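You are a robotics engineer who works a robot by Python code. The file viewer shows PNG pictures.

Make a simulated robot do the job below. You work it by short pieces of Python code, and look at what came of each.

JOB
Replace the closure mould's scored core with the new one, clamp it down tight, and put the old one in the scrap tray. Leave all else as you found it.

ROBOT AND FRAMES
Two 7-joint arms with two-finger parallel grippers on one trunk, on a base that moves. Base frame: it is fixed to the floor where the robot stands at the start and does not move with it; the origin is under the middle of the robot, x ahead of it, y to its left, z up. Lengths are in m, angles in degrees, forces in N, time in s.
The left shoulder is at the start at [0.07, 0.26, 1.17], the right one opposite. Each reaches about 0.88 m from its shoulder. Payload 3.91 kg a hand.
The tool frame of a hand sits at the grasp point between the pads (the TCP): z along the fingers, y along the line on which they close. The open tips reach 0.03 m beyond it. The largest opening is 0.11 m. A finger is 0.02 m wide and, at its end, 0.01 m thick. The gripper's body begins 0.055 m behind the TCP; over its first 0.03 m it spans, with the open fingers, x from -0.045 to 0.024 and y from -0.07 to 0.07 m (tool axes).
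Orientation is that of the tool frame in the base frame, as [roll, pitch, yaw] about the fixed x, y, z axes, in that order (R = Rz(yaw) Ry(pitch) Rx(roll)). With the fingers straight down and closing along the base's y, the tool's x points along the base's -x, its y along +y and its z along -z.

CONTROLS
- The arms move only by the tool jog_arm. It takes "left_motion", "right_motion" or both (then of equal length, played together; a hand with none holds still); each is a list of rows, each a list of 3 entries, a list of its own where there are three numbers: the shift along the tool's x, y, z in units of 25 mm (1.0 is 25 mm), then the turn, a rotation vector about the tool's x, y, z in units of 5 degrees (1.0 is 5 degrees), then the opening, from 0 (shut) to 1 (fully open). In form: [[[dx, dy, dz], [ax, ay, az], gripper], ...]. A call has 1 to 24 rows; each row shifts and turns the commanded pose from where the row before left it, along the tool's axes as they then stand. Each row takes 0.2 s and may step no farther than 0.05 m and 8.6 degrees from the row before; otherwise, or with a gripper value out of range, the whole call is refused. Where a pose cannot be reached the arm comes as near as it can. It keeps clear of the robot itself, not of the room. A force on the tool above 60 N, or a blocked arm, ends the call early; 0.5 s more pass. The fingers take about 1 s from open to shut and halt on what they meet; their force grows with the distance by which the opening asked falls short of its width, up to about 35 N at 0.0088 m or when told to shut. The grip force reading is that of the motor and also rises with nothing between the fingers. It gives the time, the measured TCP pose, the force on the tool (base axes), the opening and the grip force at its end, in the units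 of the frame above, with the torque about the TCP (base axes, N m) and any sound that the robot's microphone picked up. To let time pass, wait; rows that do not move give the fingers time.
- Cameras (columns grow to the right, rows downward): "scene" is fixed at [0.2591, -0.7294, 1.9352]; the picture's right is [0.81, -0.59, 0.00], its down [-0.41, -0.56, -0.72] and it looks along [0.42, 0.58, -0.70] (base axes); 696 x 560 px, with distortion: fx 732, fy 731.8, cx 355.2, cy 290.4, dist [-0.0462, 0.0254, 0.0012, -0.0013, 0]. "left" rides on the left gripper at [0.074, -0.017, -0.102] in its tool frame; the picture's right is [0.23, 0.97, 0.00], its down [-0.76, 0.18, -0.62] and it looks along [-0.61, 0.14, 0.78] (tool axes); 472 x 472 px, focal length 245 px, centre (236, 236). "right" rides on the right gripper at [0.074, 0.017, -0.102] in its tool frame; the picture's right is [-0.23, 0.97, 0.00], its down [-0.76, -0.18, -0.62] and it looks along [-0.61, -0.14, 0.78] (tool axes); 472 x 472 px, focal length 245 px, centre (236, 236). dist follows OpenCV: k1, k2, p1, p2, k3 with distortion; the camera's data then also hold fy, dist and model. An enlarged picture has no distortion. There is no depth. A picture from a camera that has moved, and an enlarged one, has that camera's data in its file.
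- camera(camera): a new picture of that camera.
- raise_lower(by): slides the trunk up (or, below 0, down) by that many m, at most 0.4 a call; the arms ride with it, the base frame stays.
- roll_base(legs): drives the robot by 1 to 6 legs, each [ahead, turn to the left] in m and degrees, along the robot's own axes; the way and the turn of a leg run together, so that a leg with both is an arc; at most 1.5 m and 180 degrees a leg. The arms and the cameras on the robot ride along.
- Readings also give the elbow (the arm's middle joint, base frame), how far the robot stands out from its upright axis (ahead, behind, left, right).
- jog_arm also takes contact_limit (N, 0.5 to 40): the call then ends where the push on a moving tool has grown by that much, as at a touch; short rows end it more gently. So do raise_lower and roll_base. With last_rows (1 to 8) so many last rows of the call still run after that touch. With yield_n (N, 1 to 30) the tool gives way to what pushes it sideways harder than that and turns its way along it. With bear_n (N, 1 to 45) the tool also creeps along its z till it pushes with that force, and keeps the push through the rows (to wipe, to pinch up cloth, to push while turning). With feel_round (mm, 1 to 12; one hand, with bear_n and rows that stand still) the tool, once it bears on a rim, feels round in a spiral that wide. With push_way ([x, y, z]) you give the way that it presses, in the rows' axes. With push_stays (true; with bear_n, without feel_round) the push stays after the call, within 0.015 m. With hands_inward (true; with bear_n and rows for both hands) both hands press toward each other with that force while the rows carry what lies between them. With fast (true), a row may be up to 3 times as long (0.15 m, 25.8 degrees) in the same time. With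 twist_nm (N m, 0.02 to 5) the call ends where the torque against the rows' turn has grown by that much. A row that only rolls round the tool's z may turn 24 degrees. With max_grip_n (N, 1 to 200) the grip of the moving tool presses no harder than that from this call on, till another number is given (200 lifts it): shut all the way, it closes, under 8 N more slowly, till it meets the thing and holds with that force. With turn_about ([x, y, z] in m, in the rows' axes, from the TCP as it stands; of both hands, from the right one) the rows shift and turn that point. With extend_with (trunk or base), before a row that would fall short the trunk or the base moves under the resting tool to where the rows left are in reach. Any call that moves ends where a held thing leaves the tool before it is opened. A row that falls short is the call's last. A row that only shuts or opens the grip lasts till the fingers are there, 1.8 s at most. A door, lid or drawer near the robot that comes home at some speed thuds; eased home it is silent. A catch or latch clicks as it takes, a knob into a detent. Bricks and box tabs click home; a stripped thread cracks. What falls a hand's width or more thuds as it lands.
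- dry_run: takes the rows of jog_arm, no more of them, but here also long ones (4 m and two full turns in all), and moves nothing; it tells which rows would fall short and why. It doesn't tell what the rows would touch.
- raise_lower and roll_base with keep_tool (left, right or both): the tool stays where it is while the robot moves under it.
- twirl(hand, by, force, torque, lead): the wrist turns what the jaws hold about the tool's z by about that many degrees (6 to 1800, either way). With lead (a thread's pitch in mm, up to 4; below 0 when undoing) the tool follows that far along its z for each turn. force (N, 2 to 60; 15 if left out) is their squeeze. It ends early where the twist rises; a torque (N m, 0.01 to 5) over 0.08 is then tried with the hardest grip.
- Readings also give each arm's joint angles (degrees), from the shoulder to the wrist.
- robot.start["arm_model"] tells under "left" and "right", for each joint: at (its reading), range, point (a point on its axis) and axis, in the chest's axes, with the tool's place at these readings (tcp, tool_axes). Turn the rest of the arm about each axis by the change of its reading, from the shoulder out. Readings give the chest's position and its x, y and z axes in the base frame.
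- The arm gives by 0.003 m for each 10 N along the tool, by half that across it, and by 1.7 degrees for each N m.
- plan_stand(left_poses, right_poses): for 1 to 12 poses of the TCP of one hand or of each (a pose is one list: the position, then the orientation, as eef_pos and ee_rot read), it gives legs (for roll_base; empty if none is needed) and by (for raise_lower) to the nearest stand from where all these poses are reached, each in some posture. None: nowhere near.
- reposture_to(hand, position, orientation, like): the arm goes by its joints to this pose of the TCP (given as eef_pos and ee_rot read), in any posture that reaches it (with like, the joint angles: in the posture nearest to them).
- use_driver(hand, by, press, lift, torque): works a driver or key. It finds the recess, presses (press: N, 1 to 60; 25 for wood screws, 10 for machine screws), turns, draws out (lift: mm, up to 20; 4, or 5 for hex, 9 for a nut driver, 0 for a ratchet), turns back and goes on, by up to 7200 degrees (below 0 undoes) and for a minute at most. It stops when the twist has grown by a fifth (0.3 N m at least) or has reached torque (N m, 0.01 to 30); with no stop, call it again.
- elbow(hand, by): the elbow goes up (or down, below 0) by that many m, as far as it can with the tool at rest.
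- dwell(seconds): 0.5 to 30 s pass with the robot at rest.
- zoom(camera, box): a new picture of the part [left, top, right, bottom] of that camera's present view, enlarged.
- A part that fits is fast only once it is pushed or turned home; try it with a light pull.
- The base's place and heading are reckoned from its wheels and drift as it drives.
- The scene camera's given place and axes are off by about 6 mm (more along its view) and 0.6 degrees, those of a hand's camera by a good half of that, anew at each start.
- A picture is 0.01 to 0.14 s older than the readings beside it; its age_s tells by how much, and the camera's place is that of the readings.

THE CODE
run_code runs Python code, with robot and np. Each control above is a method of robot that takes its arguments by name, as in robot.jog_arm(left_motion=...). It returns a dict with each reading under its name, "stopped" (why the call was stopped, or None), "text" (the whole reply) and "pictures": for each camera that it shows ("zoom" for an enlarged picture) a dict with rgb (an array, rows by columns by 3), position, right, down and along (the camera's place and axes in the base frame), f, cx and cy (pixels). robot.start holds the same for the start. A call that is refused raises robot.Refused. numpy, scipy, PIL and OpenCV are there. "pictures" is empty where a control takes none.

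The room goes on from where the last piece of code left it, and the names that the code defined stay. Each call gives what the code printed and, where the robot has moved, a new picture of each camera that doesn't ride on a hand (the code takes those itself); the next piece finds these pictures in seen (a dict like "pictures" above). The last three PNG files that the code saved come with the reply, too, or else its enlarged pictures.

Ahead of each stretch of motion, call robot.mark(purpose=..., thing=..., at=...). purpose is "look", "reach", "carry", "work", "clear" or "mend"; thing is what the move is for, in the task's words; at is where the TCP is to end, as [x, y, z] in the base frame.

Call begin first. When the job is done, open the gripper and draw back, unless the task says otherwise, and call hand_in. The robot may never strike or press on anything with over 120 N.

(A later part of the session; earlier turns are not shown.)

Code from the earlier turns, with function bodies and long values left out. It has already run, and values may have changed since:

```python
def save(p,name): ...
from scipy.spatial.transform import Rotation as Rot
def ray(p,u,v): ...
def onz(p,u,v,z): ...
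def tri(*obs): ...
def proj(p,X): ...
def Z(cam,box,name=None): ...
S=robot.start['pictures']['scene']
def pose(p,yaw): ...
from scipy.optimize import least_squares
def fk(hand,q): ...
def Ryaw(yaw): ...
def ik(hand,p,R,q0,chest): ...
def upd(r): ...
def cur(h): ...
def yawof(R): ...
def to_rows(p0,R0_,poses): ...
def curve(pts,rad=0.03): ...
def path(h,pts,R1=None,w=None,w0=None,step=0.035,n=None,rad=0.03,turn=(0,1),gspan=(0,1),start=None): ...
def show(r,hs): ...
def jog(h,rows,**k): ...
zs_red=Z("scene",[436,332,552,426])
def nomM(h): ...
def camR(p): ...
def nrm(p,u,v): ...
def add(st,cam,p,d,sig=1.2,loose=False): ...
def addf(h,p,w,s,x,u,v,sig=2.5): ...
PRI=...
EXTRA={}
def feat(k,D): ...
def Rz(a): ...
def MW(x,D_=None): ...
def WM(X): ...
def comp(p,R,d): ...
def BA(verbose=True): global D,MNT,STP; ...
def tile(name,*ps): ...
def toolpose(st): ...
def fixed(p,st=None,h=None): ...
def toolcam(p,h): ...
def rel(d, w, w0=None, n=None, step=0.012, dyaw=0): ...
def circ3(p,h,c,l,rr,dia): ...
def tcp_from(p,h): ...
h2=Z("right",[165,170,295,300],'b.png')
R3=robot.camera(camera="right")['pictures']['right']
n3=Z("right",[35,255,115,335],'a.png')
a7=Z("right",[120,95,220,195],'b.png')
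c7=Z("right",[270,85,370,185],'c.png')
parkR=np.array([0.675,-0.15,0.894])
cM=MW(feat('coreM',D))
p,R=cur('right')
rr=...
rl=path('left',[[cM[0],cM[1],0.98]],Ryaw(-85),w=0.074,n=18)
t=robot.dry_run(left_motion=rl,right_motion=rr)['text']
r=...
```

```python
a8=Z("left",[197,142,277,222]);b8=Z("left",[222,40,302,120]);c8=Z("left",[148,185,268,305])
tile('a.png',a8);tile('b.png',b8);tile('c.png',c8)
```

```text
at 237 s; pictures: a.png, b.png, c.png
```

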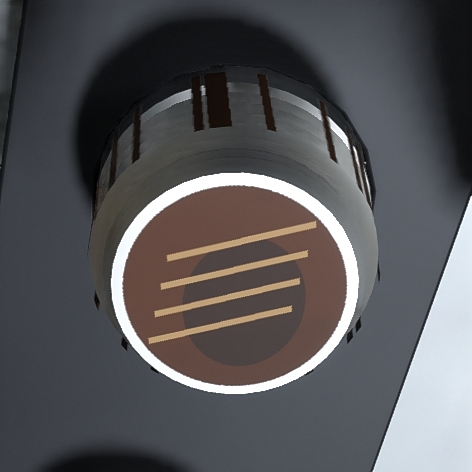

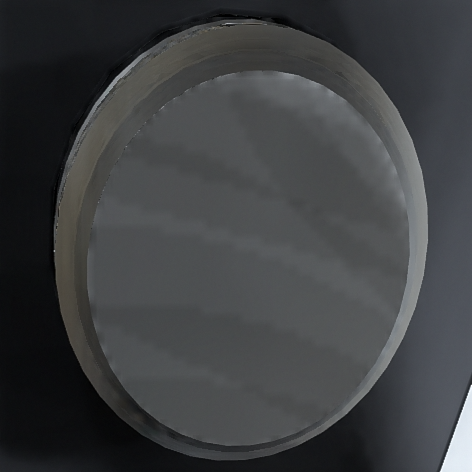

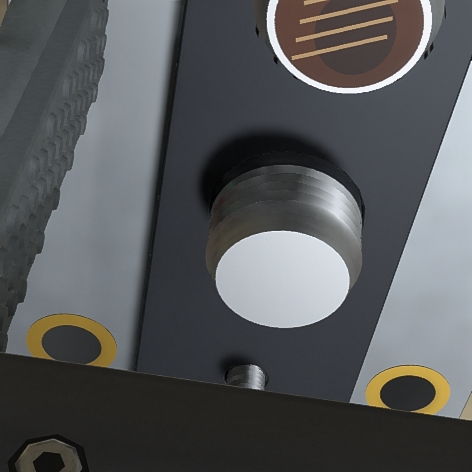

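```python
def fitc(P):
    P=np.array(P)[:,:2];A=np.c_[2*P,np.ones(len(P))];s=np.linalg.lstsq(A,(P**2).sum(1),rcond=None)[0];return s[:2],np.sqrt(s[2]+s[:2]@s[:2])
def cc(p,h,pts,z):
    f=fixed(p,h=h);c,rad=fitc([onz(f,u,v,z) for u,v in pts]);print('circle',c,'dia',round(2*rad,4));return tuple(proj(f,[c[0],c[1],z]))
zc=D['mz']+D['hc']
add('L7','left',a8,dict(coreM=cc(a8,'left',[(111,283),(359,283),(235,172),(235,394)],zc)),sig=2)
add('L7','left',b8,dict(coreL=cc(b8,'left',[(87,275),(410,240),(263,70),(232,446)],zc)),sig=2.5)
add('L7','left',c8,dict(coreR=cc(c8,'left',[(215.5,278),(350,280),(282,230.5),(284,327.5)],zc),bFR=(72,346),bBR=(408,394)),sig=1.5)
BA()
tp,tR=toolpose('L7');print(tp,Rot.from_matrix(tR).as_euler('xyz',degrees=True))
for b in (-.12,0,.12): print(tR.T@(MW([0,b,0])-tp))
f=fixed(c8,'L7');print([WM(onz(f,u,v,D['mz']+D['hb'])) for u,v in ((350,402),(471,61),(136,369),(186,0))])
```

```text
circle [0.7265 0.0689] dia 0.0281
circle [0.7211 0.1308] dia 0.0282
circle [0.7319 0.0076] dia 0.0279
{'mx': 0.7266, 'my': 0.0697, 'mz': 0.9023, 'myaw': 0.0881, 'Wa': 0.0644, 'Wb': 0.1495, 'Ba': 0.0468, 'Bb': 0.1279, 'ba': 0.0286, 'bb': 0.1396, 'hb': 0.0098, 'box': 0.0001, 'boy': 0.0, 'boyaw': 0.0001, 'N': 0.1199, 'hn': 0.0282, 'P': 0.0619, 'hc': 0.0319, 'fw': 0.0096, 'fz': 0.0297} yawdeg 5.047641024451788
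left [-0.6 -2.8  1.5] [-0.11  0.02  0.31]
right [ 0.9 -3.5  4.9] [0.66 0.03 0.18]
scene [ 2.6  3.1 10.5] [ 0.26  0.13 -0.4 ]
S [0. 0. 0.] [ 0.01  0.   -0.01]
L0 [0.  1.3 0.5] [-0.05  0.08 -0.06]
L1 [-0.6 -0.8 -0.6] [ 0.06 -0.04 -0.01]
R1 [-0.4  0.  -0.2] [ 0.01 -0.02  0.02]
L2 [ 0.6 -0.1 -0.2] [-0.    0.03  0.02]
L4 [ 0.2 -0.5  0.1] [0.03 0.01 0.  ]
R2 [-0.3 -0.4 -0.4] [ 0.03 -0.01 -0.02]
R3 [-0.3  0.   0.1] [ 0.01 -0.02  0.03]
L7 [ 0.3 -0.4 -0.4] [-0.01  0.01  0.  ]
rms 0.5858493438916041
  big ('R1', 'barFR') [-0.1 -2.4]
  big ('left', 0.0519) [2.3 0.4]
  big ('left', 0.0519) [-2.8 -0. ]
[0.7257 0.0713 0.9821] [179.7495   0.0205  95.0171]
[-0.1217  0.0005  0.0799]
[-0.0017  0.0004  0.0799]
[0.1183 0.0004 0.0798]
[array([ 0.0288, -0.123 ,  0.0098]), array([ 0.0287, -0.0145,  0.0098]), array([-0.0287, -0.1221,  0.0098]), array([-0.0289, -0.0137,  0.0098])]
at 237 s; pictures: none, as the robot has not moved
```

```python
robot.mark(purpose="reach",thing="clamp bar",at=[float(cM[0]),float(cM[1]),0.934])
p,R=cur('right')
rr=[[[0,0,0],[0,0,0],0.046/0.11]]*3+path('right',[p+[0,0,0.06],[0.69,-0.145,0.99]],Ryaw(-85),w=0.05,w0=0.046,n=7,rad=0.03,turn=(0.3,1))
rl=rel([-0.0017,0.0004,0.0482],0.068,0.074,n=10)
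r=upd(robot.jog_arm(left_motion=rl,right_motion=rr));show(r,['left','right'])
if r['stopped'] is None and np.linalg.norm(r['left_ft_force'])<3:
    r=jog('left',[[[0,0,0],[0,0,0],0.0]]*2)
L8=robot.camera(camera="left")['pictures']['left'];save(L8,'L8.png');print(tcp_from(L8,'left')[0])
```

```text
t 239.8 stopped: None
left pos [0.7259, 0.0694, 0.9328] rot [179.8, -0.1, 95.0] F [0.0, 0.6, 3.1] M [-0.02, 0.12, 0.0] w 0.0676 gf 0.1 q [109.3, 9.2, -110.7, 108.2, -67.7, 12.8, 103.1]
right pos [0.6897, -0.1455, 0.9898] rot [179.9, -0.3, 94.6] F [-0.3, -1.3, -0.1] M [-0.02, 0.01, 0.02] w 0.0501 gf 0.0 q [116.1, 22.1, -106.2, 123.3, -71.6, 16.8, -84.2]
  | left joints allow a turn about the tool's z of: [280.0, -70.0]
  | right joints allow a turn about the tool's z of: [250.0, -90.0]
  | chest position: [0.258, -0.0003, 1.1648]
[0.7267 0.0686 0.9351]
at 240 s; pictures: scene, L8.png
```

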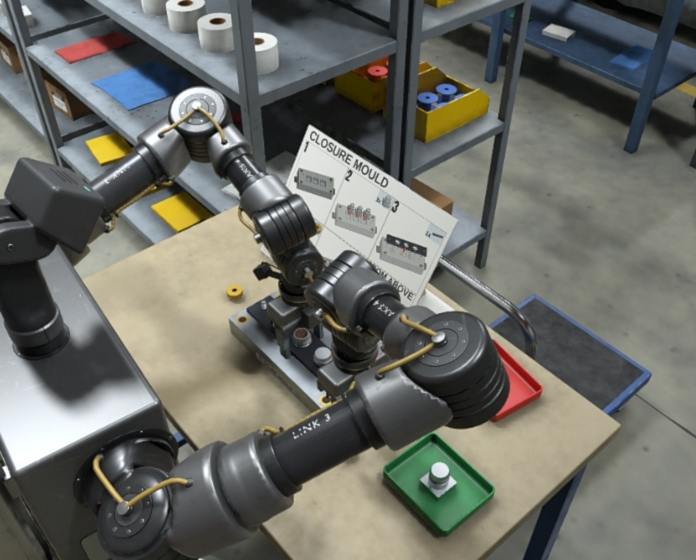

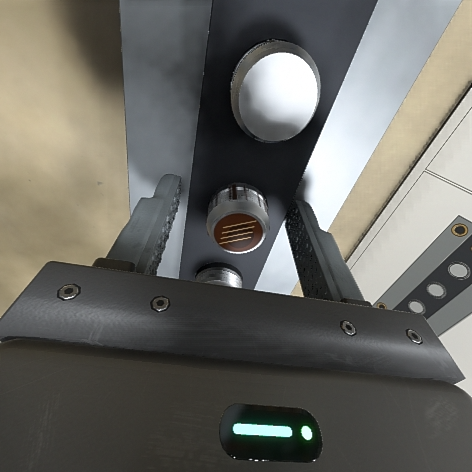

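```python
r=jog('left',[[[0,0,-0.0013/0.025],[0,0,0],0.06/0.11],[[0,0,0],[0,0,0],0.0],[[0,0,0],[0,0,0],0.0]])
L9=robot.camera(camera="left")['pictures']['left'];save(L9,'L9.png');print(tcp_from(L9,'left')[0])
bar_ref=[Z("left",[175,160,305,290],'a.png'),Z("left",[210,25,340,155],'b.png')]
print([l for l in r['text'].split('\n') if 'mean' in l])
```

```text
t 240.8 stopped: None
left pos [0.7259, 0.069, 0.9329] rot [180.0, 0.0, 95.1] F [-1.8, -0.4, -0.6] M [0.04, -0.21, -0.06] w 0.058 gf 34.6 q [109.3, 9.2, -110.6, 108.1, -67.7, 12.9, 103.1]
  | left joints allow a turn about the tool's z of: [280.0, -70.0]
  | chest position: [0.2583, -0.0001, 1.1647]
[0.7268 0.0682 0.9352]
['left_mean force: [-0.41, 0.53, 0.25]', 'right_mean force: [-0.07, 0.1, -0.16]']
at 241 s; pictures: scene, L9.png, a.png, b.png
```

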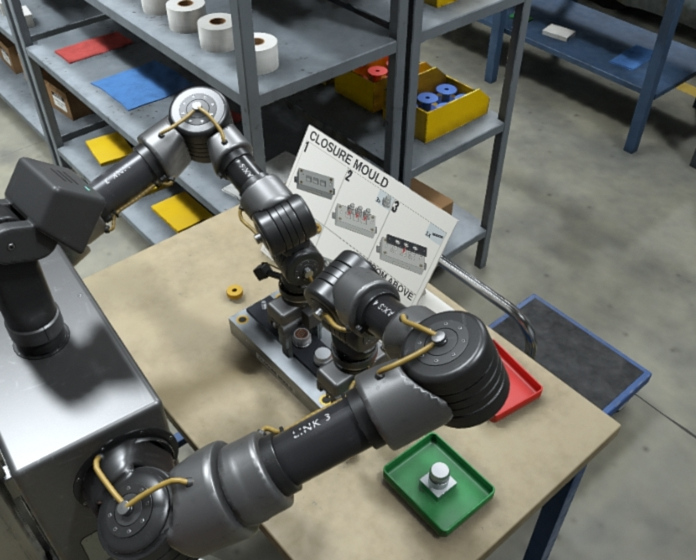

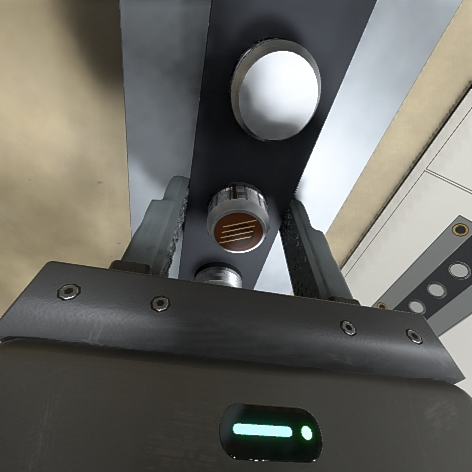

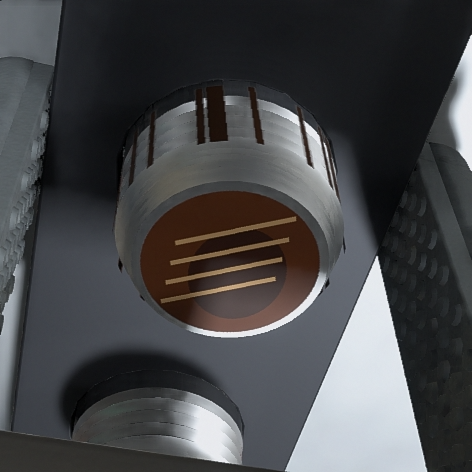

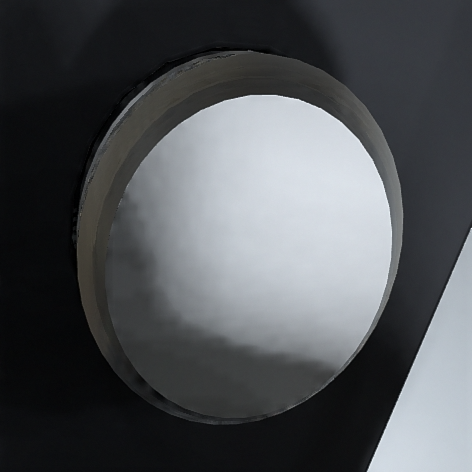

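```python
robot.mark(purpose="carry",thing="clamp bar, off the cores and aside",at=[0.70,0.32,0.995])
r=jog('left',rel([0,0,-0.048],0.0,n=10),contact_limit=22)
L10=robot.camera(camera="left")['pictures']['left'];print(tcp_from(L10,'left')[0])
R5=robot.camera(camera="right")['pictures']['right'];tile('LR.png',L10,R5)
bar_hov=[Z("left",[175,130,305,260],'a.png'),Z("left",[200,25,340,165],'b.png')]
```

```text
t 244.2 stopped: None
left pos [0.7276, 0.0702, 0.9841] rot [180.0, 0.0, 95.1] F [-0.2, -0.3, -8.7] M [-0.01, 0.0, 0.04] w 0.058 gf 34.9 q [114.6, 10.1, -107.8, 108.5, -69.7, 18.8, 103.1]
  | left joints allow a turn about the tool's z of: [280.0, -70.0]
  | chest position: [0.2592, -0.0003, 1.164]
[0.7273 0.0715 0.9829]
at 244 s; pictures: scene, LR.png, a.png, b.png
```

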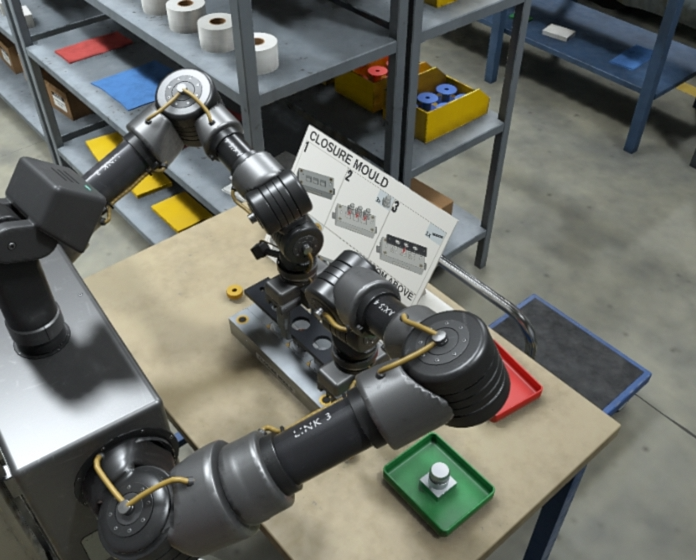

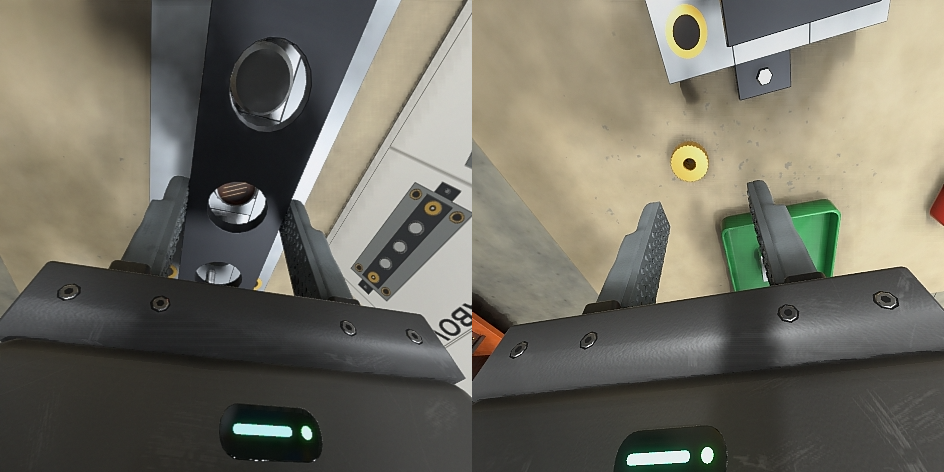

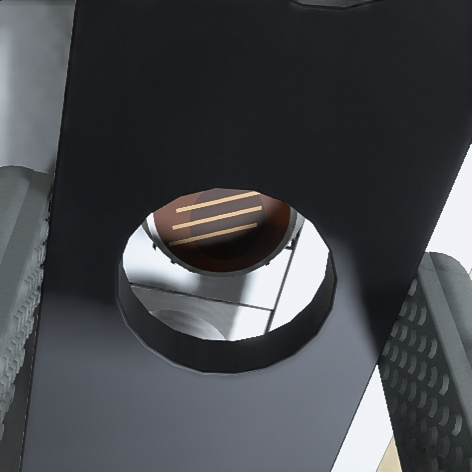

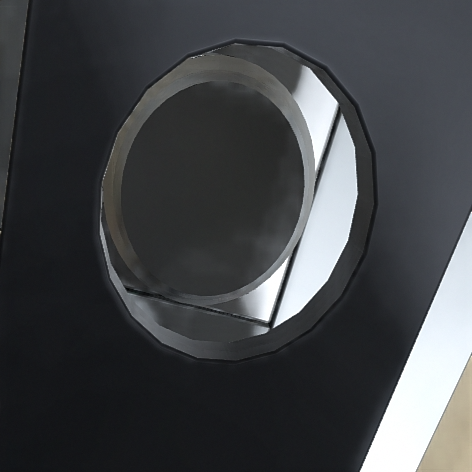

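```python
robot.mark(purpose="reach",thing="scored core",at=[float(cM[0]),float(cM[1]),0.94])
BAR_OUT=np.array([0.24,0,0.0])
rl=rel(BAR_OUT,0.0,n=13)
st=((tcp_from(R5,'right')[0]+cur('right')[0])/2,tcp_from(R5,'right')[1])
rr=path('right',[[cM[0],cM[1],0.985]],Ryaw(-84.95),w=0.05,n=13,start=st)
t=robot.dry_run(left_motion=rl,right_motion=rr)['text'];print(t)
if 'every row' in t:
    r=upd(robot.jog_arm(left_motion=rl,right_motion=rr));show(r,['left','right'])
    R6=robot.camera(camera="right")['pictures']['right'];save(R6,'R6.png');print(tcp_from(R6,'right')[0])
    old_hov=Z("right",[180,110,290,220],'a.png')
```

```text
every row is in reach
t 247.9 stopped: None
left pos [0.7059, 0.31, 0.9835] rot [180.0, 0.0, 95.1] F [-0.9, -0.2, -10.3] M [-0.01, 0.01, 0.01] w 0.058 gf 34.6 q [123.6, 44.1, -121.2, 123.2, -71.6, 16.0, 80.3]
right pos [0.7251, 0.0696, 0.9844] rot [-179.8, 0.0, 95.1] F [0.3, -0.3, 0.1] M [0.02, 0.02, 0.01] w 0.0501 gf 0.0 q [114.0, -10.9, -106.4, 86.9, -70.1, 24.7, -86.5]
  | left joints allow a turn about the tool's z of: [250.0, -90.0]
  | right joints allow a turn about the tool's z of: [260.0, -100.0]
  | chest position: [0.2594, 0.0004, 1.1641]
[0.7264 0.0692 0.9844]
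at 248 s; pictures: scene, R6.png, a.png
```

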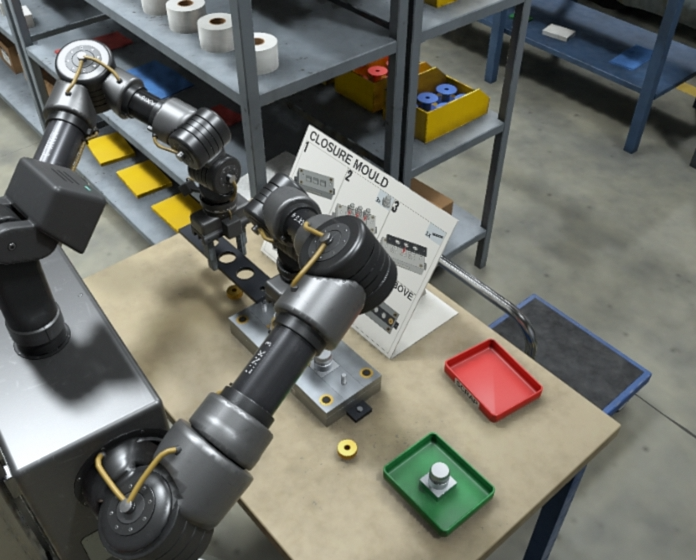

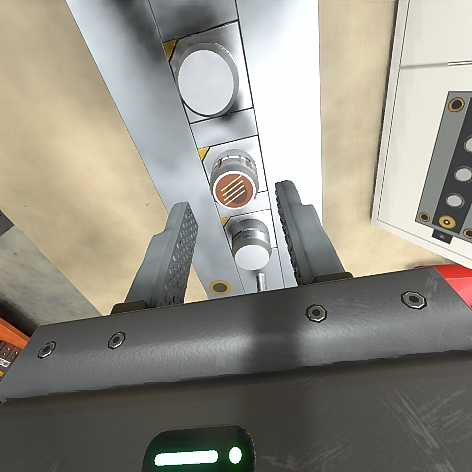

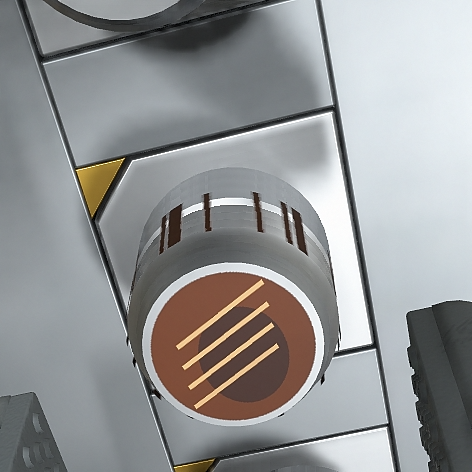

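```python
PRI['pk']=(.022,.003)
for k,(sa,sb) in dict(pFL=(-1,1),pBL=(1,1),pBR=(1,-1),pFR=(-1,-1)).items():
    EXTRA[k]=(lambda sa,sb:lambda D:np.array([sa*D['pk'],sb*D['pk'],0]))(sa,sb)
    EXTRA[k+'_L']=(lambda sa,sb:lambda D:np.array([sa*D['pk'],sb*D['pk']+D['P'],0]))(sa,sb)
    EXTRA[k+'_R']=(lambda sa,sb:lambda D:np.array([sa*D['pk'],sb*D['pk']-D['P'],0]))(sa,sb)
add('R6','right',old_hov,dict(pFL=(74,168),pBL=(334.5,106.5),pBR=(375,347),pFR=(148,394),pFR_L=(40.5,64),pBL_R=(388,424)),sig=1.5)
add('R6','right',old_hov,dict(coreM=cc(old_hov,'right',[(142,346),(334,343),(238,263),(238,426)],zc)),sig=2)
BA()
tp,tR=toolpose('R6');print(tp,Rot.from_matrix(tR).as_euler('xyz',degrees=True))
for b in (-.12,0,.12): print(tR.T@(MW([0,b,0])-tp))
print(tR.T@(MW([0,0,0.02])-tp))
f=fixed(old_hov,'R6');print([WM(onz(f,u,v,D['mz'])) for u,v in ((331,112),(132,160),(96,218),(371,344),(124,158),(92,217))])
old_hovL=Z("right",[150,15,270,135],'a.png')
```

```text
circle [0.7269 0.0683] dia 0.0288
{'mx': 0.7266, 'my': 0.0696, 'mz': 0.9022, 'myaw': 0.088, 'Wa': 0.0644, 'Wb': 0.1495, 'Ba': 0.0468, 'Bb': 0.1278, 'ba': 0.0286, 'bb': 0.1396, 'hb': 0.0099, 'box': 0.0001, 'boy': 0.0, 'boyaw': 0.0001, 'N': 0.1199, 'hn': 0.0283, 'P': 0.0618, 'hc': 0.032, 'fw': 0.0096, 'fz': 0.0297, 'pk': 0.0223} yawdeg 5.043170364748663
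left [-0.6 -2.7  1.6] [-0.1   0.01  0.3 ]
right [ 0.7 -3.5  4.9] [0.68 0.09 0.2 ]
scene [ 2.1  2.8 10.3] [ 0.24  0.15 -0.4 ]
S [0. 0. 0.] [ 0.01  0.   -0.01]
L0 [-0.   1.3  0.4] [-0.05  0.07 -0.06]
L1 [-0.7 -0.8 -0.7] [ 0.06 -0.05 -0.01]
R1 [-0.5 -0.   0. ] [ 0.   -0.04  0.02]
L2 [ 0.6  0.  -0.2] [-0.01  0.03  0.02]
L4 [ 0.  -0.5 -0. ] [0.03 0.   0.  ]
R2 [-0.3 -0.3 -0.3] [ 0.03 -0.01 -0.02]
R3 [-0.4  0.   0. ] [ 0.01 -0.03  0.03]
L7 [ 0.2 -0.3 -0.2] [-0.02  0.    0.  ]
R6 [ 0.2 -0.6 -0.7] [0.03 0.04 0.  ]
rms 0.6171682948140051
  big ('R1', 'barFR') [-0.  -2.4]
  big ('R6', 'coreM') [-2.6 -0.7]
  big ('left', 0.0519) [2.3 0.4]
  big ('left', 0.0519) [-2.7 -0. ]
[0.7268 0.0701 0.9845] [-179.8474    0.0776   95.2341]
[-0.1204 -0.0005  0.0825]
[-0.0004 -0.0001  0.0823]
[0.1196 0.0003 0.0822]
[-0.0005 -0.0001  0.0623]
[array([0.0215, 0.0216, 0.    ]), array([-0.0124,  0.0216,  0.    ]), array([-0.0214,  0.0134,  0.    ]), array([ 0.0215, -0.0214,  0.    ]), array([-0.0136,  0.0222,  0.    ]), array([-0.022 ,  0.0138,  0.    ])]
at 248 s; pictures: a.png
```

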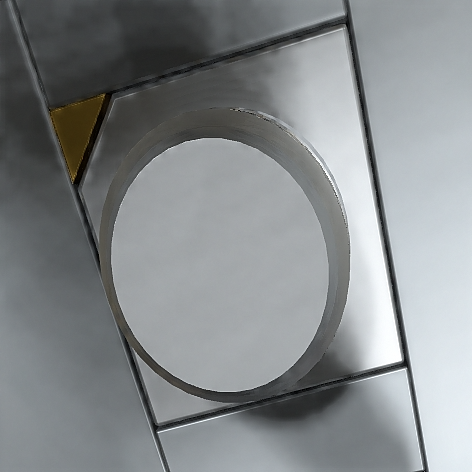

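```python
rows=rel([-0.0004,-0.0003,0.043],0.044,0.05,n=6)+[[[0,0,0],[0,0,0],0.0]]*2
r=jog('right',rows)
old_seat=Z("right",[165,150,305,290],'a.png');print(tcp_from(old_seat,'right')[0])
R7=robot.camera(camera="right")['pictures']['right']
if r['stopped'] is None and 0.03<r['right_grip_width']<0.039:
    robot.mark(purpose="carry",thing="scored core, to the scrap tray",at=[0.965,-0.185,0.92])
    r=jog('right',rel([0,0,-0.04],0.0,n=8),contact_limit=15)
    old_up=Z("right",[165,150,305,290],'b.png');print(tcp_from(old_up,'right')[0])
    old_up2=Z("right",[180,110,290,220],'c.png')
```

```text
t 250.5 stopped: None
right pos [0.7261, 0.0671, 0.942] rot [179.9, 0.3, 95.0] F [0.0, -1.4, 1.2] M [0.02, -0.14, -0.03] w 0.0334 gf 35.2 q [109.6, -11.2, -108.8, 87.7, -68.2, 19.9, -85.6]
  | right joints allow a turn about the tool's z of: [260.0, -100.0]
  | chest position: [0.2597, 0.0004, 1.1641]
[0.7271 0.0679 0.9409]
t 253.1 stopped: None
right pos [0.7247, 0.0694, 0.9802] rot [-179.9, 0.2, 95.1] F [0.2, -0.4, -4.8] M [0.0, 0.0, -0.03] w 0.0334 gf 34.9 q [113.6, -10.9, -106.3, 87.2, -70.3, 24.1, -86.3]
  | right joints allow a turn about the tool's z of: [260.0, -100.0]
  | chest position: [0.2599, 0.0006, 1.1641]
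[0.7256 0.0704 0.9807]
at 253 s; pictures: scene, a.png, b.png, c.png
```

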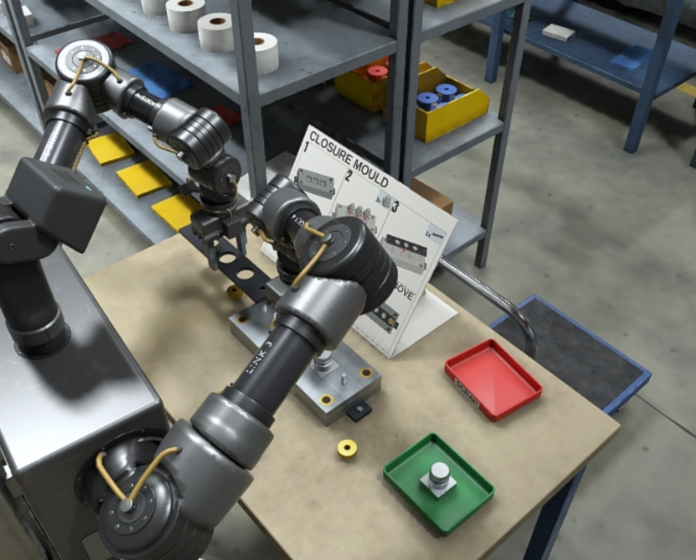

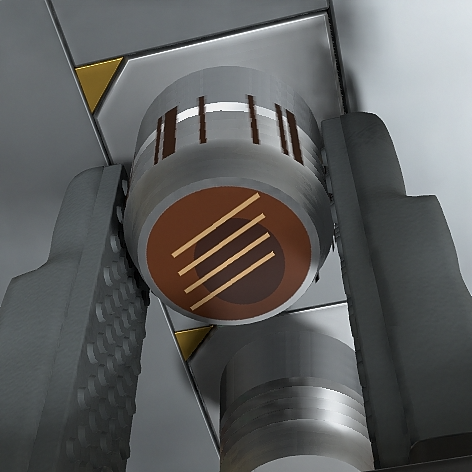

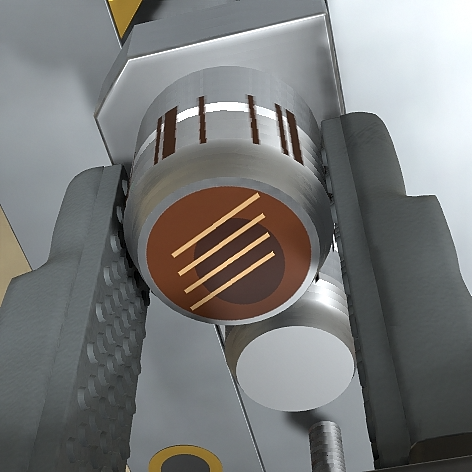

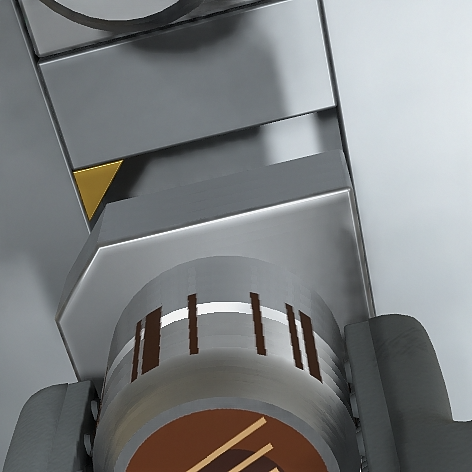

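```python
zn=Z("scene",[405,450,475,510]);fs=fixed(zn,'S');fr=fixed(n3,'R3')
A,e=tri((fs,158,273),(fr,199,158));print('FL top',A,e)
B,e=tri((fs,329,442),(fr,86,251));print('FR top',B,e)
C,e=tri((fs,151,320),(fr,240,97));print('FL bot',C,e)
zb=(A[2]+B[2])/2
P=[onz(fs,u,v,zb) for u,v in ((158,273),(329,442),(505,304))];print(P)
cN=(P[0]+P[2])/2;print('centre',cN,np.degrees(np.arctan2(*(P[2]-P[1])[[1,0]])),np.degrees(np.arctan2(*(P[0]-P[1])[[1,0]]))-90,np.linalg.norm(P[0]-P[1]),np.linalg.norm(P[2]-P[1]))
print([onz(fr,u,v,zb) for u,v in ((86,251),(199,158),(366,250),(381,290))])
Sf=fixed(S,'S');Q=[onz(Sf,u,v,0.880) for u,v in ((444,363),(491,339),(543,387),(493,415))];print(Q,np.mean(Q,0))
f=toolcam(old_up,'right')
for z in (.038,.039,.04):
    print(z,[onz(f,u,v,z) for u,v in ((324,14),(128,58),(96,117))])
save(zs_red,'a.png')
```

```text
FL top [ 0.7344 -0.2689  0.8771] [0.00015251374621999214, 0.0001525137462199827]
FR top [ 0.7371 -0.3117  0.8772] [3.21520252130566e-05, 3.215202521295057e-05]
FL bot [ 0.7341 -0.2689  0.8621] [0.00010209602525336938, 0.00010209602525323115]
[array([ 0.7343, -0.2689,  0.8771]), array([ 0.7371, -0.3117,  0.8771]), array([ 0.7798, -0.3092,  0.8771])]
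centre [ 0.757  -0.289   0.8771] 3.4097332913644918 3.7949164370677977 0.042910716848183046 0.04278494471284979
[array([ 0.7372, -0.3118,  0.8771]), array([ 0.7346, -0.2689,  0.8771]), array([ 0.7685, -0.2667,  0.8771]), array([ 0.7779, -0.275 ,  0.8771])]
[array([ 0.9283, -0.1046,  0.88  ]), array([ 1.0424, -0.1116,  0.88  ]), array([ 1.0379, -0.2538,  0.88  ]), array([ 0.9199, -0.246 ,  0.88  ])] [ 0.9821 -0.179   0.88  ]
0.038 [array([0.0241, 0.021 , 0.038 ]), array([ 0.0244, -0.0125,  0.038 ]), array([ 0.0154, -0.0213,  0.038 ])]
0.039 [array([0.0238, 0.021 , 0.039 ]), array([ 0.024 , -0.0127,  0.039 ]), array([ 0.0149, -0.0216,  0.039 ])]
0.04 [array([0.0234, 0.021 , 0.04  ]), array([ 0.0237, -0.0129,  0.04  ]), array([ 0.0145, -0.0219,  0.04  ])]
at 253 s; pictures: a.png
```

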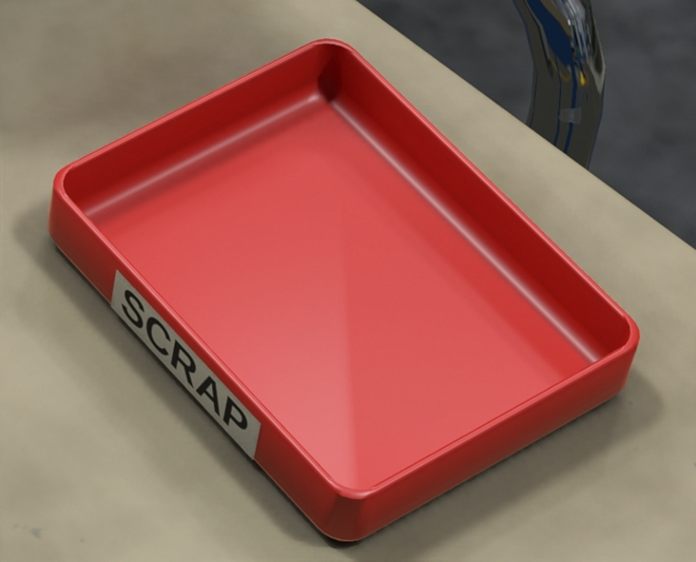

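```python
def best(h):
    p=robot.camera(camera=h)['pictures'][h];a,Ra=tcp_from(p,h);b,Rb=cur(h)
    return 0.65*a+0.35*b,Rot.from_matrix([Ra,Rb]).mean().as_matrix()
st=best('right');p=st[0]
tr=np.array([0.968,-0.183,0.923])
rr=path('right',[p+[0,0,0.04],[0.80,-0.13,1.01],[tr[0],tr[1],0.985],tr],Ryaw(-176.4),w=0.0,n=22,rad=[0.015,0.08,0.035],turn=(0.15,0.85),start=st)
print(max(np.linalg.norm(x[0]) for x in rr)*.025,max(np.linalg.norm(x[1]) for x in rr)*5)
t=robot.dry_run(right_motion=rr)['text'];print(t)
if 'every row' in t:
    r=jog('right',rr)
    if r['stopped'] is None:
        r=jog('right',[[[0,0,0.06],[0,0,0],0.0]]*9,contact_limit=5)
    R8=robot.camera(camera="right")['pictures']['right'];save(R8,'R8.png')
    pk_s=Z("scene",[240,290,356,384],'a.png')
```

```text
0.028159175642393994 7.901166881506186
every row is in reach
t 258.0 stopped: None
right pos [0.9678, -0.1853, 0.9245] rot [179.9, 0.1, 3.5] F [-0.7, 0.1, -5.0] M [0.01, 0.02, 0.02] w 0.0334 gf 34.8 q [99.5, -5.3, -146.4, 30.1, -62.7, 53.1, -49.5]
  | right joints allow a turn about the tool's z of: [230.0, -130.0]
  | chest position: [0.2602, 0.0013, 1.1629]
t 260.1 stopped: stopped in row 8 (right hand): the force on the tool changed by as much as was asked; the commanded pose now lies on the row's line, as far along as the tool got
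right pos [0.9689, -0.1855, 0.9178] rot [179.9, 0.1, 3.5] F [-0.6, 0.6, -2.3] M [-0.01, 0.08, -0.01] w 0.0334 gf 35.0 q [98.3, -5.9, -147.4, 28.2, -62.6, 54.0, -49.9]
  | right joints allow a turn about the tool's z of: [230.0, -120.0]
  | chest position: [0.2599, 0.0014, 1.1629]
  | stopped in row 8 (right hand): the force on the tool changed by as much as was asked; the commanded pose now lies on the row's line, as far along as the tool got
at 260 s; pictures: scene, R8.png, a.png
```

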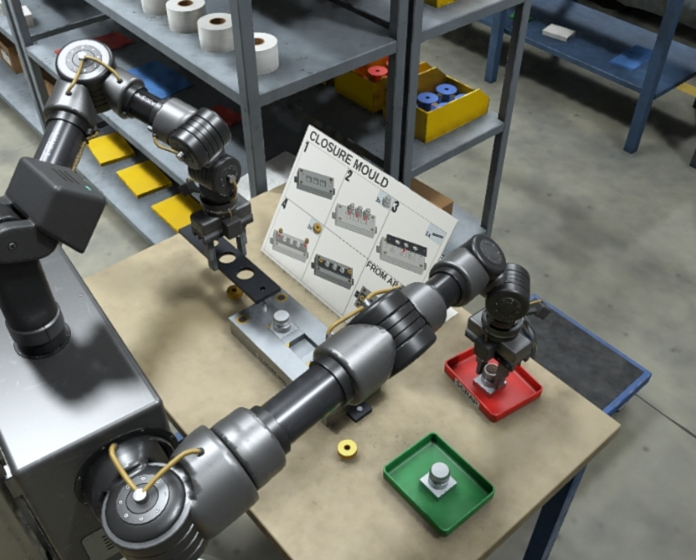

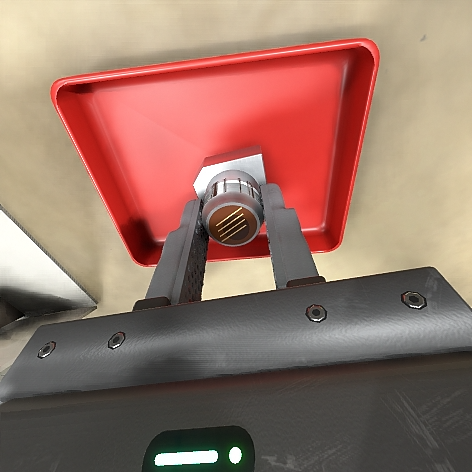

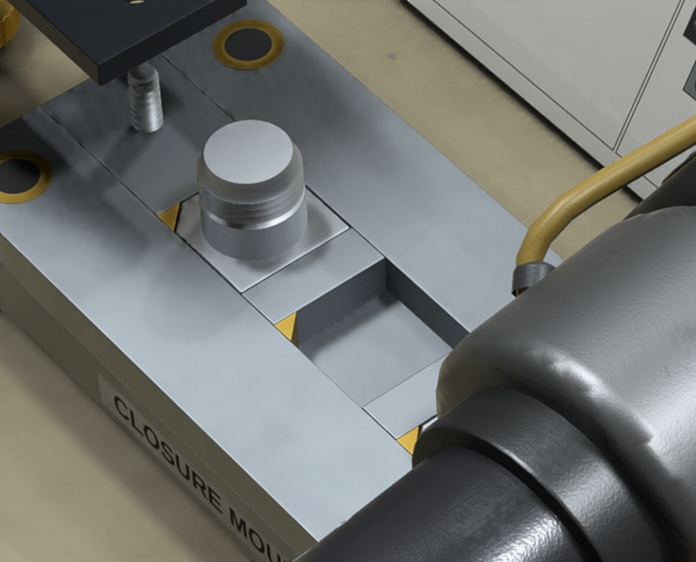

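```python
robot.mark(purpose="reach",thing="new core",at=[float(cN[0]),float(cN[1]),0.917])
st=best('right');p=st[0]
rr=[[[0,0,0],[0,0,0],0.05/0.11]]*2+path('right',[p+[-0.001,0,0.055],[cN[0]+.02,cN[1]+.01,0.972],[cN[0],cN[1],0.958]],Ryaw(-176.4),w=0.05,n=14,rad=[0.025,0.03],start=st)
t=robot.dry_run(right_motion=rr)['text'];print(t)
if 'every row' in t:
    r=jog('right',rr)
    R9=robot.camera(camera="right")['pictures']['right'];save(R9,'R9.png');print(tcp_from(R9,'right')[0])
    new_hov=Z("right",[180,110,290,220],'a.png')
```

```text
every row is in reach
t 264.2 stopped: None
right pos [0.7547, -0.2893, 0.9564] rot [-179.9, -0.1, 3.5] F [0.7, 0.5, 0.0] M [0.0, 0.0, 0.02] w 0.0506 gf 0.0 q [115.3, 38.8, -117.9, 111.6, -71.9, 13.8, -23.2]
  | right joints allow a turn about the tool's z of: [190.0, -150.0]
  | chest position: [0.2596, -0.0006, 1.1638]
[ 0.7556 -0.2888  0.9568]
at 264 s; pictures: scene, R9.png, a.png
```

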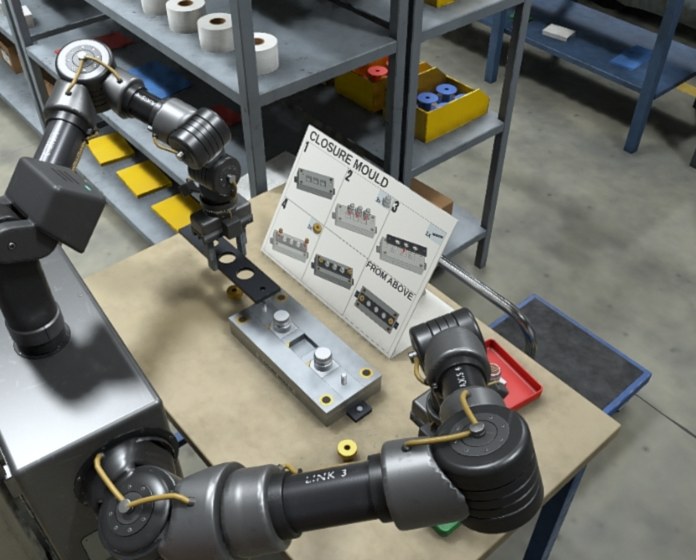

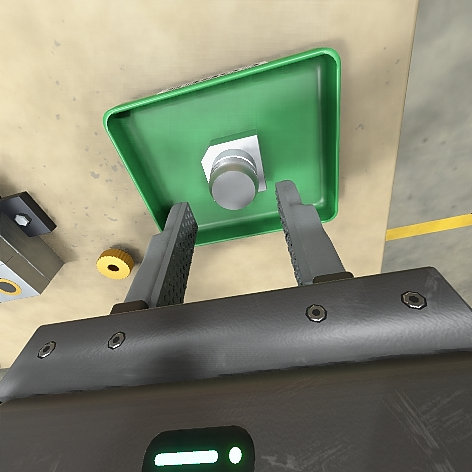

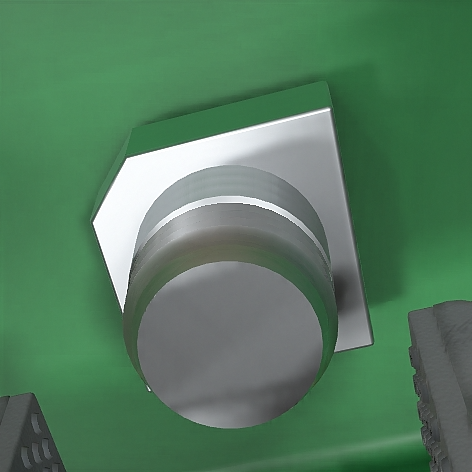

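```python
hB=0.0215;cB=0.0088
CM=dict(A=(hB,hB,0),B=(hB,-hB+cB,0),C=(hB-cB,-hB,0),D=(-hB,hB,0),E=(-hB,-hB,0),Ab=(hB,hB,.0155),Bb=(hB,-hB+cB,.0155))
def corefit(p,pts,rim=None,tilt=False,R0=np.eye(3)):
    f=toolcam(p,'right')
    def res(x):
        R=Rot.from_rotvec([x[4],x[5],x[3]] if tilt else [0,0,x[3]]).as_matrix()@R0;r=[]
        for k,uv in pts.items(): r+=list(proj(f,x[:3]+R@np.array(CM[k]))-uv)
        if rim:
            c=x[:3]+R@np.array([0,0,-.032]);n=R[:,2]
            for uv in rim:
                o,d=ray(f,*uv);X=o+d*((c-o)@n)/(d@n);r.append((np.linalg.norm(X-c)-x[6])*7000)
        return np.r_[r,x[4:6]*10,(x[6]-.0141)*3000]
    s=least_squares(res,[0,0,.06,0,0,0,.014],x_scale=[.001]*3+[.02]*3+[.001])
    print('pos mm',np.round(s.x[:3]*1e3,2),'yaw,tx,ty',np.round(np.degrees(s.x[3:6]),2),'r',round(s.x[6],4),'rms',round(np.sqrt(np.mean(s.fun**2)),2));return s.x
corefit(old_hov,dict(A=(332,111),B=(132,159),C=(95,218),D=(372,344)),[(142,346),(334,343),(238,263),(238,426)])
x=corefit(new_hov,dict(A=(330,108),B=(126,157),C=(92,221),D=(373,345),E=(149,392)),[(136.5,347),(323,342),(230,261),(230,429)])
corefit(old_up,dict(A=(325,13),B=(127,58),C=(95,117)),[(136,252),(321,250),(228,177),(228,325)])
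```

```text
pos mm [ 0.34  0.44 80.46] yaw,tx,ty [ 0.37 -0.    0.  ] r 0.0142 rms 2.37
pos mm [ 1.33 -0.03 78.45] yaw,tx,ty [-0.02 -0.    0.  ] r 0.014 rms 0.77
pos mm [ 2.63 -0.11 38.23] yaw,tx,ty [-0.01  0.    0.  ] r 0.0139 rms 0.8
at 264 s; pictures: none, as the robot has not moved
```

```python
rows=rel([0.0012,0,0.040],0.044,0.05,n=6)+[[[0,0,0],[0,0,0],0.0]]*2
r=jog('right',rows)
new_seat=Z("right",[165,145,305,285],'a.png');print(tcp_from(new_seat,'right')[0])
```

```text
t 266.6 stopped: None
right pos [0.7578, -0.2885, 0.9191] rot [180.0, 0.1, 3.6] F [1.3, -0.9, 2.2] M [-0.02, -0.04, -0.02] w 0.0334 gf 35.4 q [110.3, 38.2, -118.8, 110.2, -69.6, 9.5, -23.8]
  | right joints allow a turn about the tool's z of: [190.0, -150.0]
  | chest position: [0.2597, -0.0006, 1.1638]
[ 0.7578 -0.2888  0.9187]
at 267 s; pictures: scene, a.png
```

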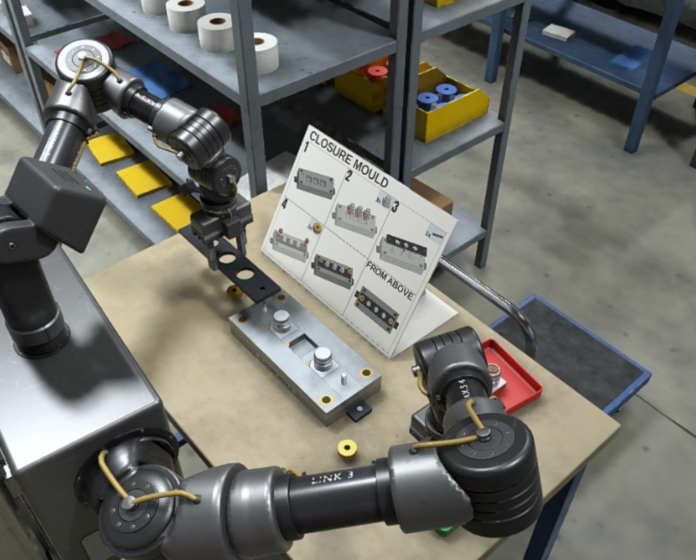

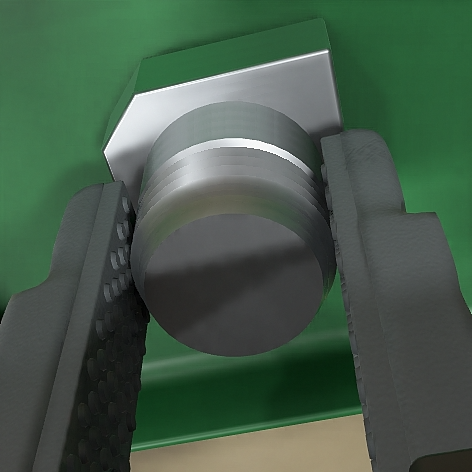

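```python
xn=corefit(new_seat,dict(A=(328,50),B=(135,95),C=(103,152)),[(141,285),(324,283),(232,213),(232,357)])
robot.mark(purpose="carry",thing="new core, into the middle pocket",at=[float(cM[0]),float(cM[1]),0.94])
st=best('right');p=st[0];Rg=Ryaw(-84.96)
goal=MW([0,0,0])-Rg@xn[:3];print(goal)
rr=path('right',[p+[0,0,0.09],[goal[0],goal[1],1.035],goal+[0,0,0.0225]],Rg,w=0.0,n=24,rad=[0.05,0.05],turn=(0.1,0.8),start=st)
print(max(np.linalg.norm(x[0]) for x in rr)*.025,max(np.linalg.norm(x[1]) for x in rr)*5)
t=robot.dry_run(right_motion=rr)['text'];print(t)
if 'every row' in t:
    r=jog('right',rr)
    R10=robot.camera(camera="right")['pictures']['right'];save(R10,'R10.png');print(tcp_from(R10,'right')[0])
    i1=Z("right",[175,95,275,195],'a.png');i1b=Z("right",[165,145,305,285],'b.png')
```

```text
pos mm [-1.37 -0.29 39.22] yaw,tx,ty [-0.02  0.    0.  ] r 0.0141 rms 1.0
[0.7267 0.071  0.9414]
0.026954130502259217 7.262176383962635
every row is in reach
t 271.9 stopped: None
right pos [0.725, 0.0704, 0.9605] rot [-179.9, 0.0, 95.1] F [-0.1, 0.1, -4.3] M [0.04, 0.0, 0.02] w 0.0334 gf 35.1 q [115.5, -12.0, -113.2, 89.6, -61.2, 25.1, -82.2]
  | right joints allow a turn about the tool's z of: [260.0, -100.0]
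  | chest position: [0.26, -0.0002, 1.1635]
[0.7254 0.0701 0.9617]
at 272 s; pictures: scene, R10.png, a.png, b.png
```

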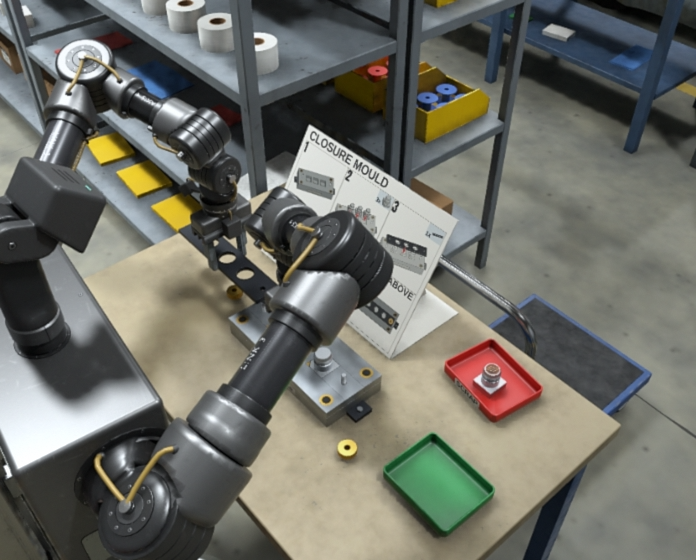

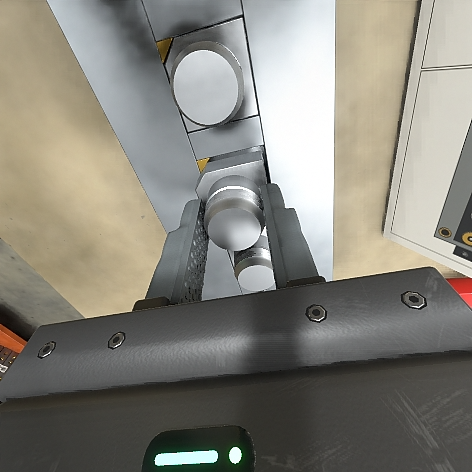

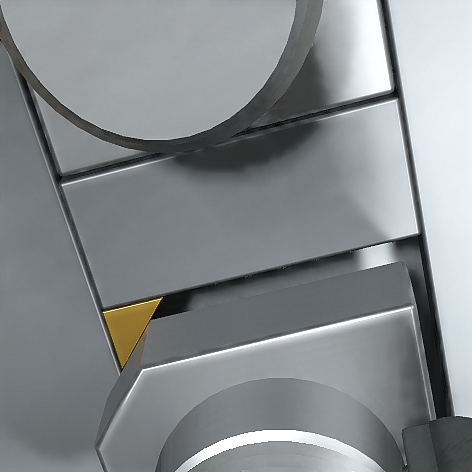

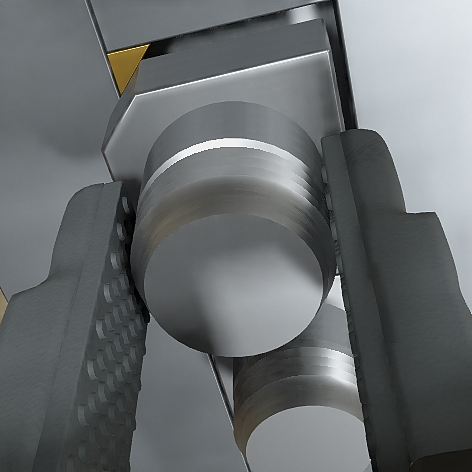

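```python
i1c=Z("right",[145,5,255,115],'a.png');i1d=Z("right",[190,120,270,200],'b.png')
```

```text
at 272 s; pictures: a.png, b.png
```

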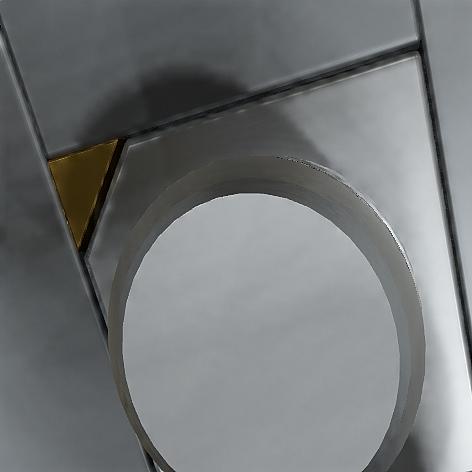

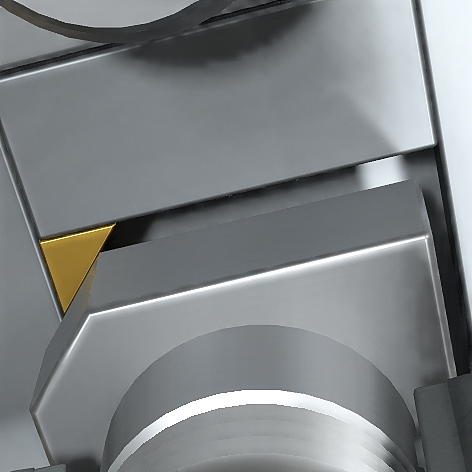

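```python
def mouldfit(h,obs,Rt):
    # mould pose in the tool frame; its tilt is taken from the tool's measured orientation
    def RR(x): return Rt.T@Rz(D['myaw']+x[3])
    def res(x):
        r=[]
        for p,d in obs:
            f=toolcam(p,h)
            for k,uv in d.items(): r+=list(proj(f,x[:3]+RR(x)@feat(k,D))-uv)
        return np.array(r)
    s=least_squares(res,[0,0,.06,0],x_scale=[.001]*3+[.02]);b=RR(s.x)[:,1]
    print('mould centre mm',np.round(s.x[:3]*1e3,2),'yaw about tool z',round(np.degrees(np.arctan2(b[1],b[0])),2),'res',np.round(s.fun,1));return s.x[:3],RR(s.x)
Rt=best('right')[1]
mouldfit('right',[(i1,dict(pFL=(101.5,310.5),pBL=(422,234),pFR_L=(59,183),pBR_L=(399,96))),(i1c,dict(pFL_L=(47,159),pBL_L=(422,42))),(i1d,dict(pFL=(38,240),pBL=(439,145)))],Rt)
corefit(i1d,dict(A=(428,235),B=(88,314),C=(32,413)))
f=toolcam(i1d,'right');print([proj(f,xn[:3]+np.array([hB,hB,d])) for d in (.015,.016)])
print('old, lifted');mouldfit('right',[(old_up2,dict(pFL=(71,171),pBL=(337,106),pFR_L=(37,64)))],tcp_from(old_up2,'right')[1])
print('old, seated');mouldfit('right',[(old_seat,dict(pFL=(73,67),pBL=(329,8),pFL_R=(173,332)))],tcp_from(old_seat,'right')[1])
```

```text
mould centre mm [-0.5   2.24 59.25] yaw about tool z 0.02 res [-0.4 -0.4  0.1  0.1 -1.6 -0.7  0.7 -0.8  0.   1.4  0.7 -0.  -0.1  0.1
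  0.2  0.1]
pos mm [-1.34 -0.08 39.32] yaw,tx,ty [-0.29  0.    0.  ] r 0.0141 rms 0.54
[array([414.6968, 183.7404]), array([413.913 , 180.4881])]
old, lifted
mould centre mm [ 0.28  0.2  79.5 ] yaw about tool z -0.08 res [ 1.2  0.2 -0.3  0.3 -0.9 -0.5]
old, seated
mould centre mm [ 2.11 -0.26 39.64] yaw about tool z 0.05 res [-0.   0.5  0.2 -0.3 -0.3 -0.3]
at 272 s; pictures: none, as the robot has not moved
```

```python
r=jog('right',rel([0.00085,0.0024,0.0025],0.0,n=3))
i2=Z("right",[175,95,275,195],'a.png');i2c=Z("right",[140,0,250,110],'b.png');i2d=Z("right",[185,120,265,200],'c.png')
```

```text
t 272.8 stopped: None
right pos [0.7264, 0.0737, 0.959] rot [-179.8, 0.0, 95.1] F [0.4, 0.0, -4.6] M [-0.02, -0.02, -0.01] w 0.0334 gf 34.9 q [115.2, -12.6, -113.6, 88.2, -61.1, 25.4, -82.8]
  | right joints allow a turn about the tool's z of: [260.0, -100.0]
  | chest position: [0.26, -0.0002, 1.1635]
at 273 s; pictures: scene, a.png, b.png, c.png
```

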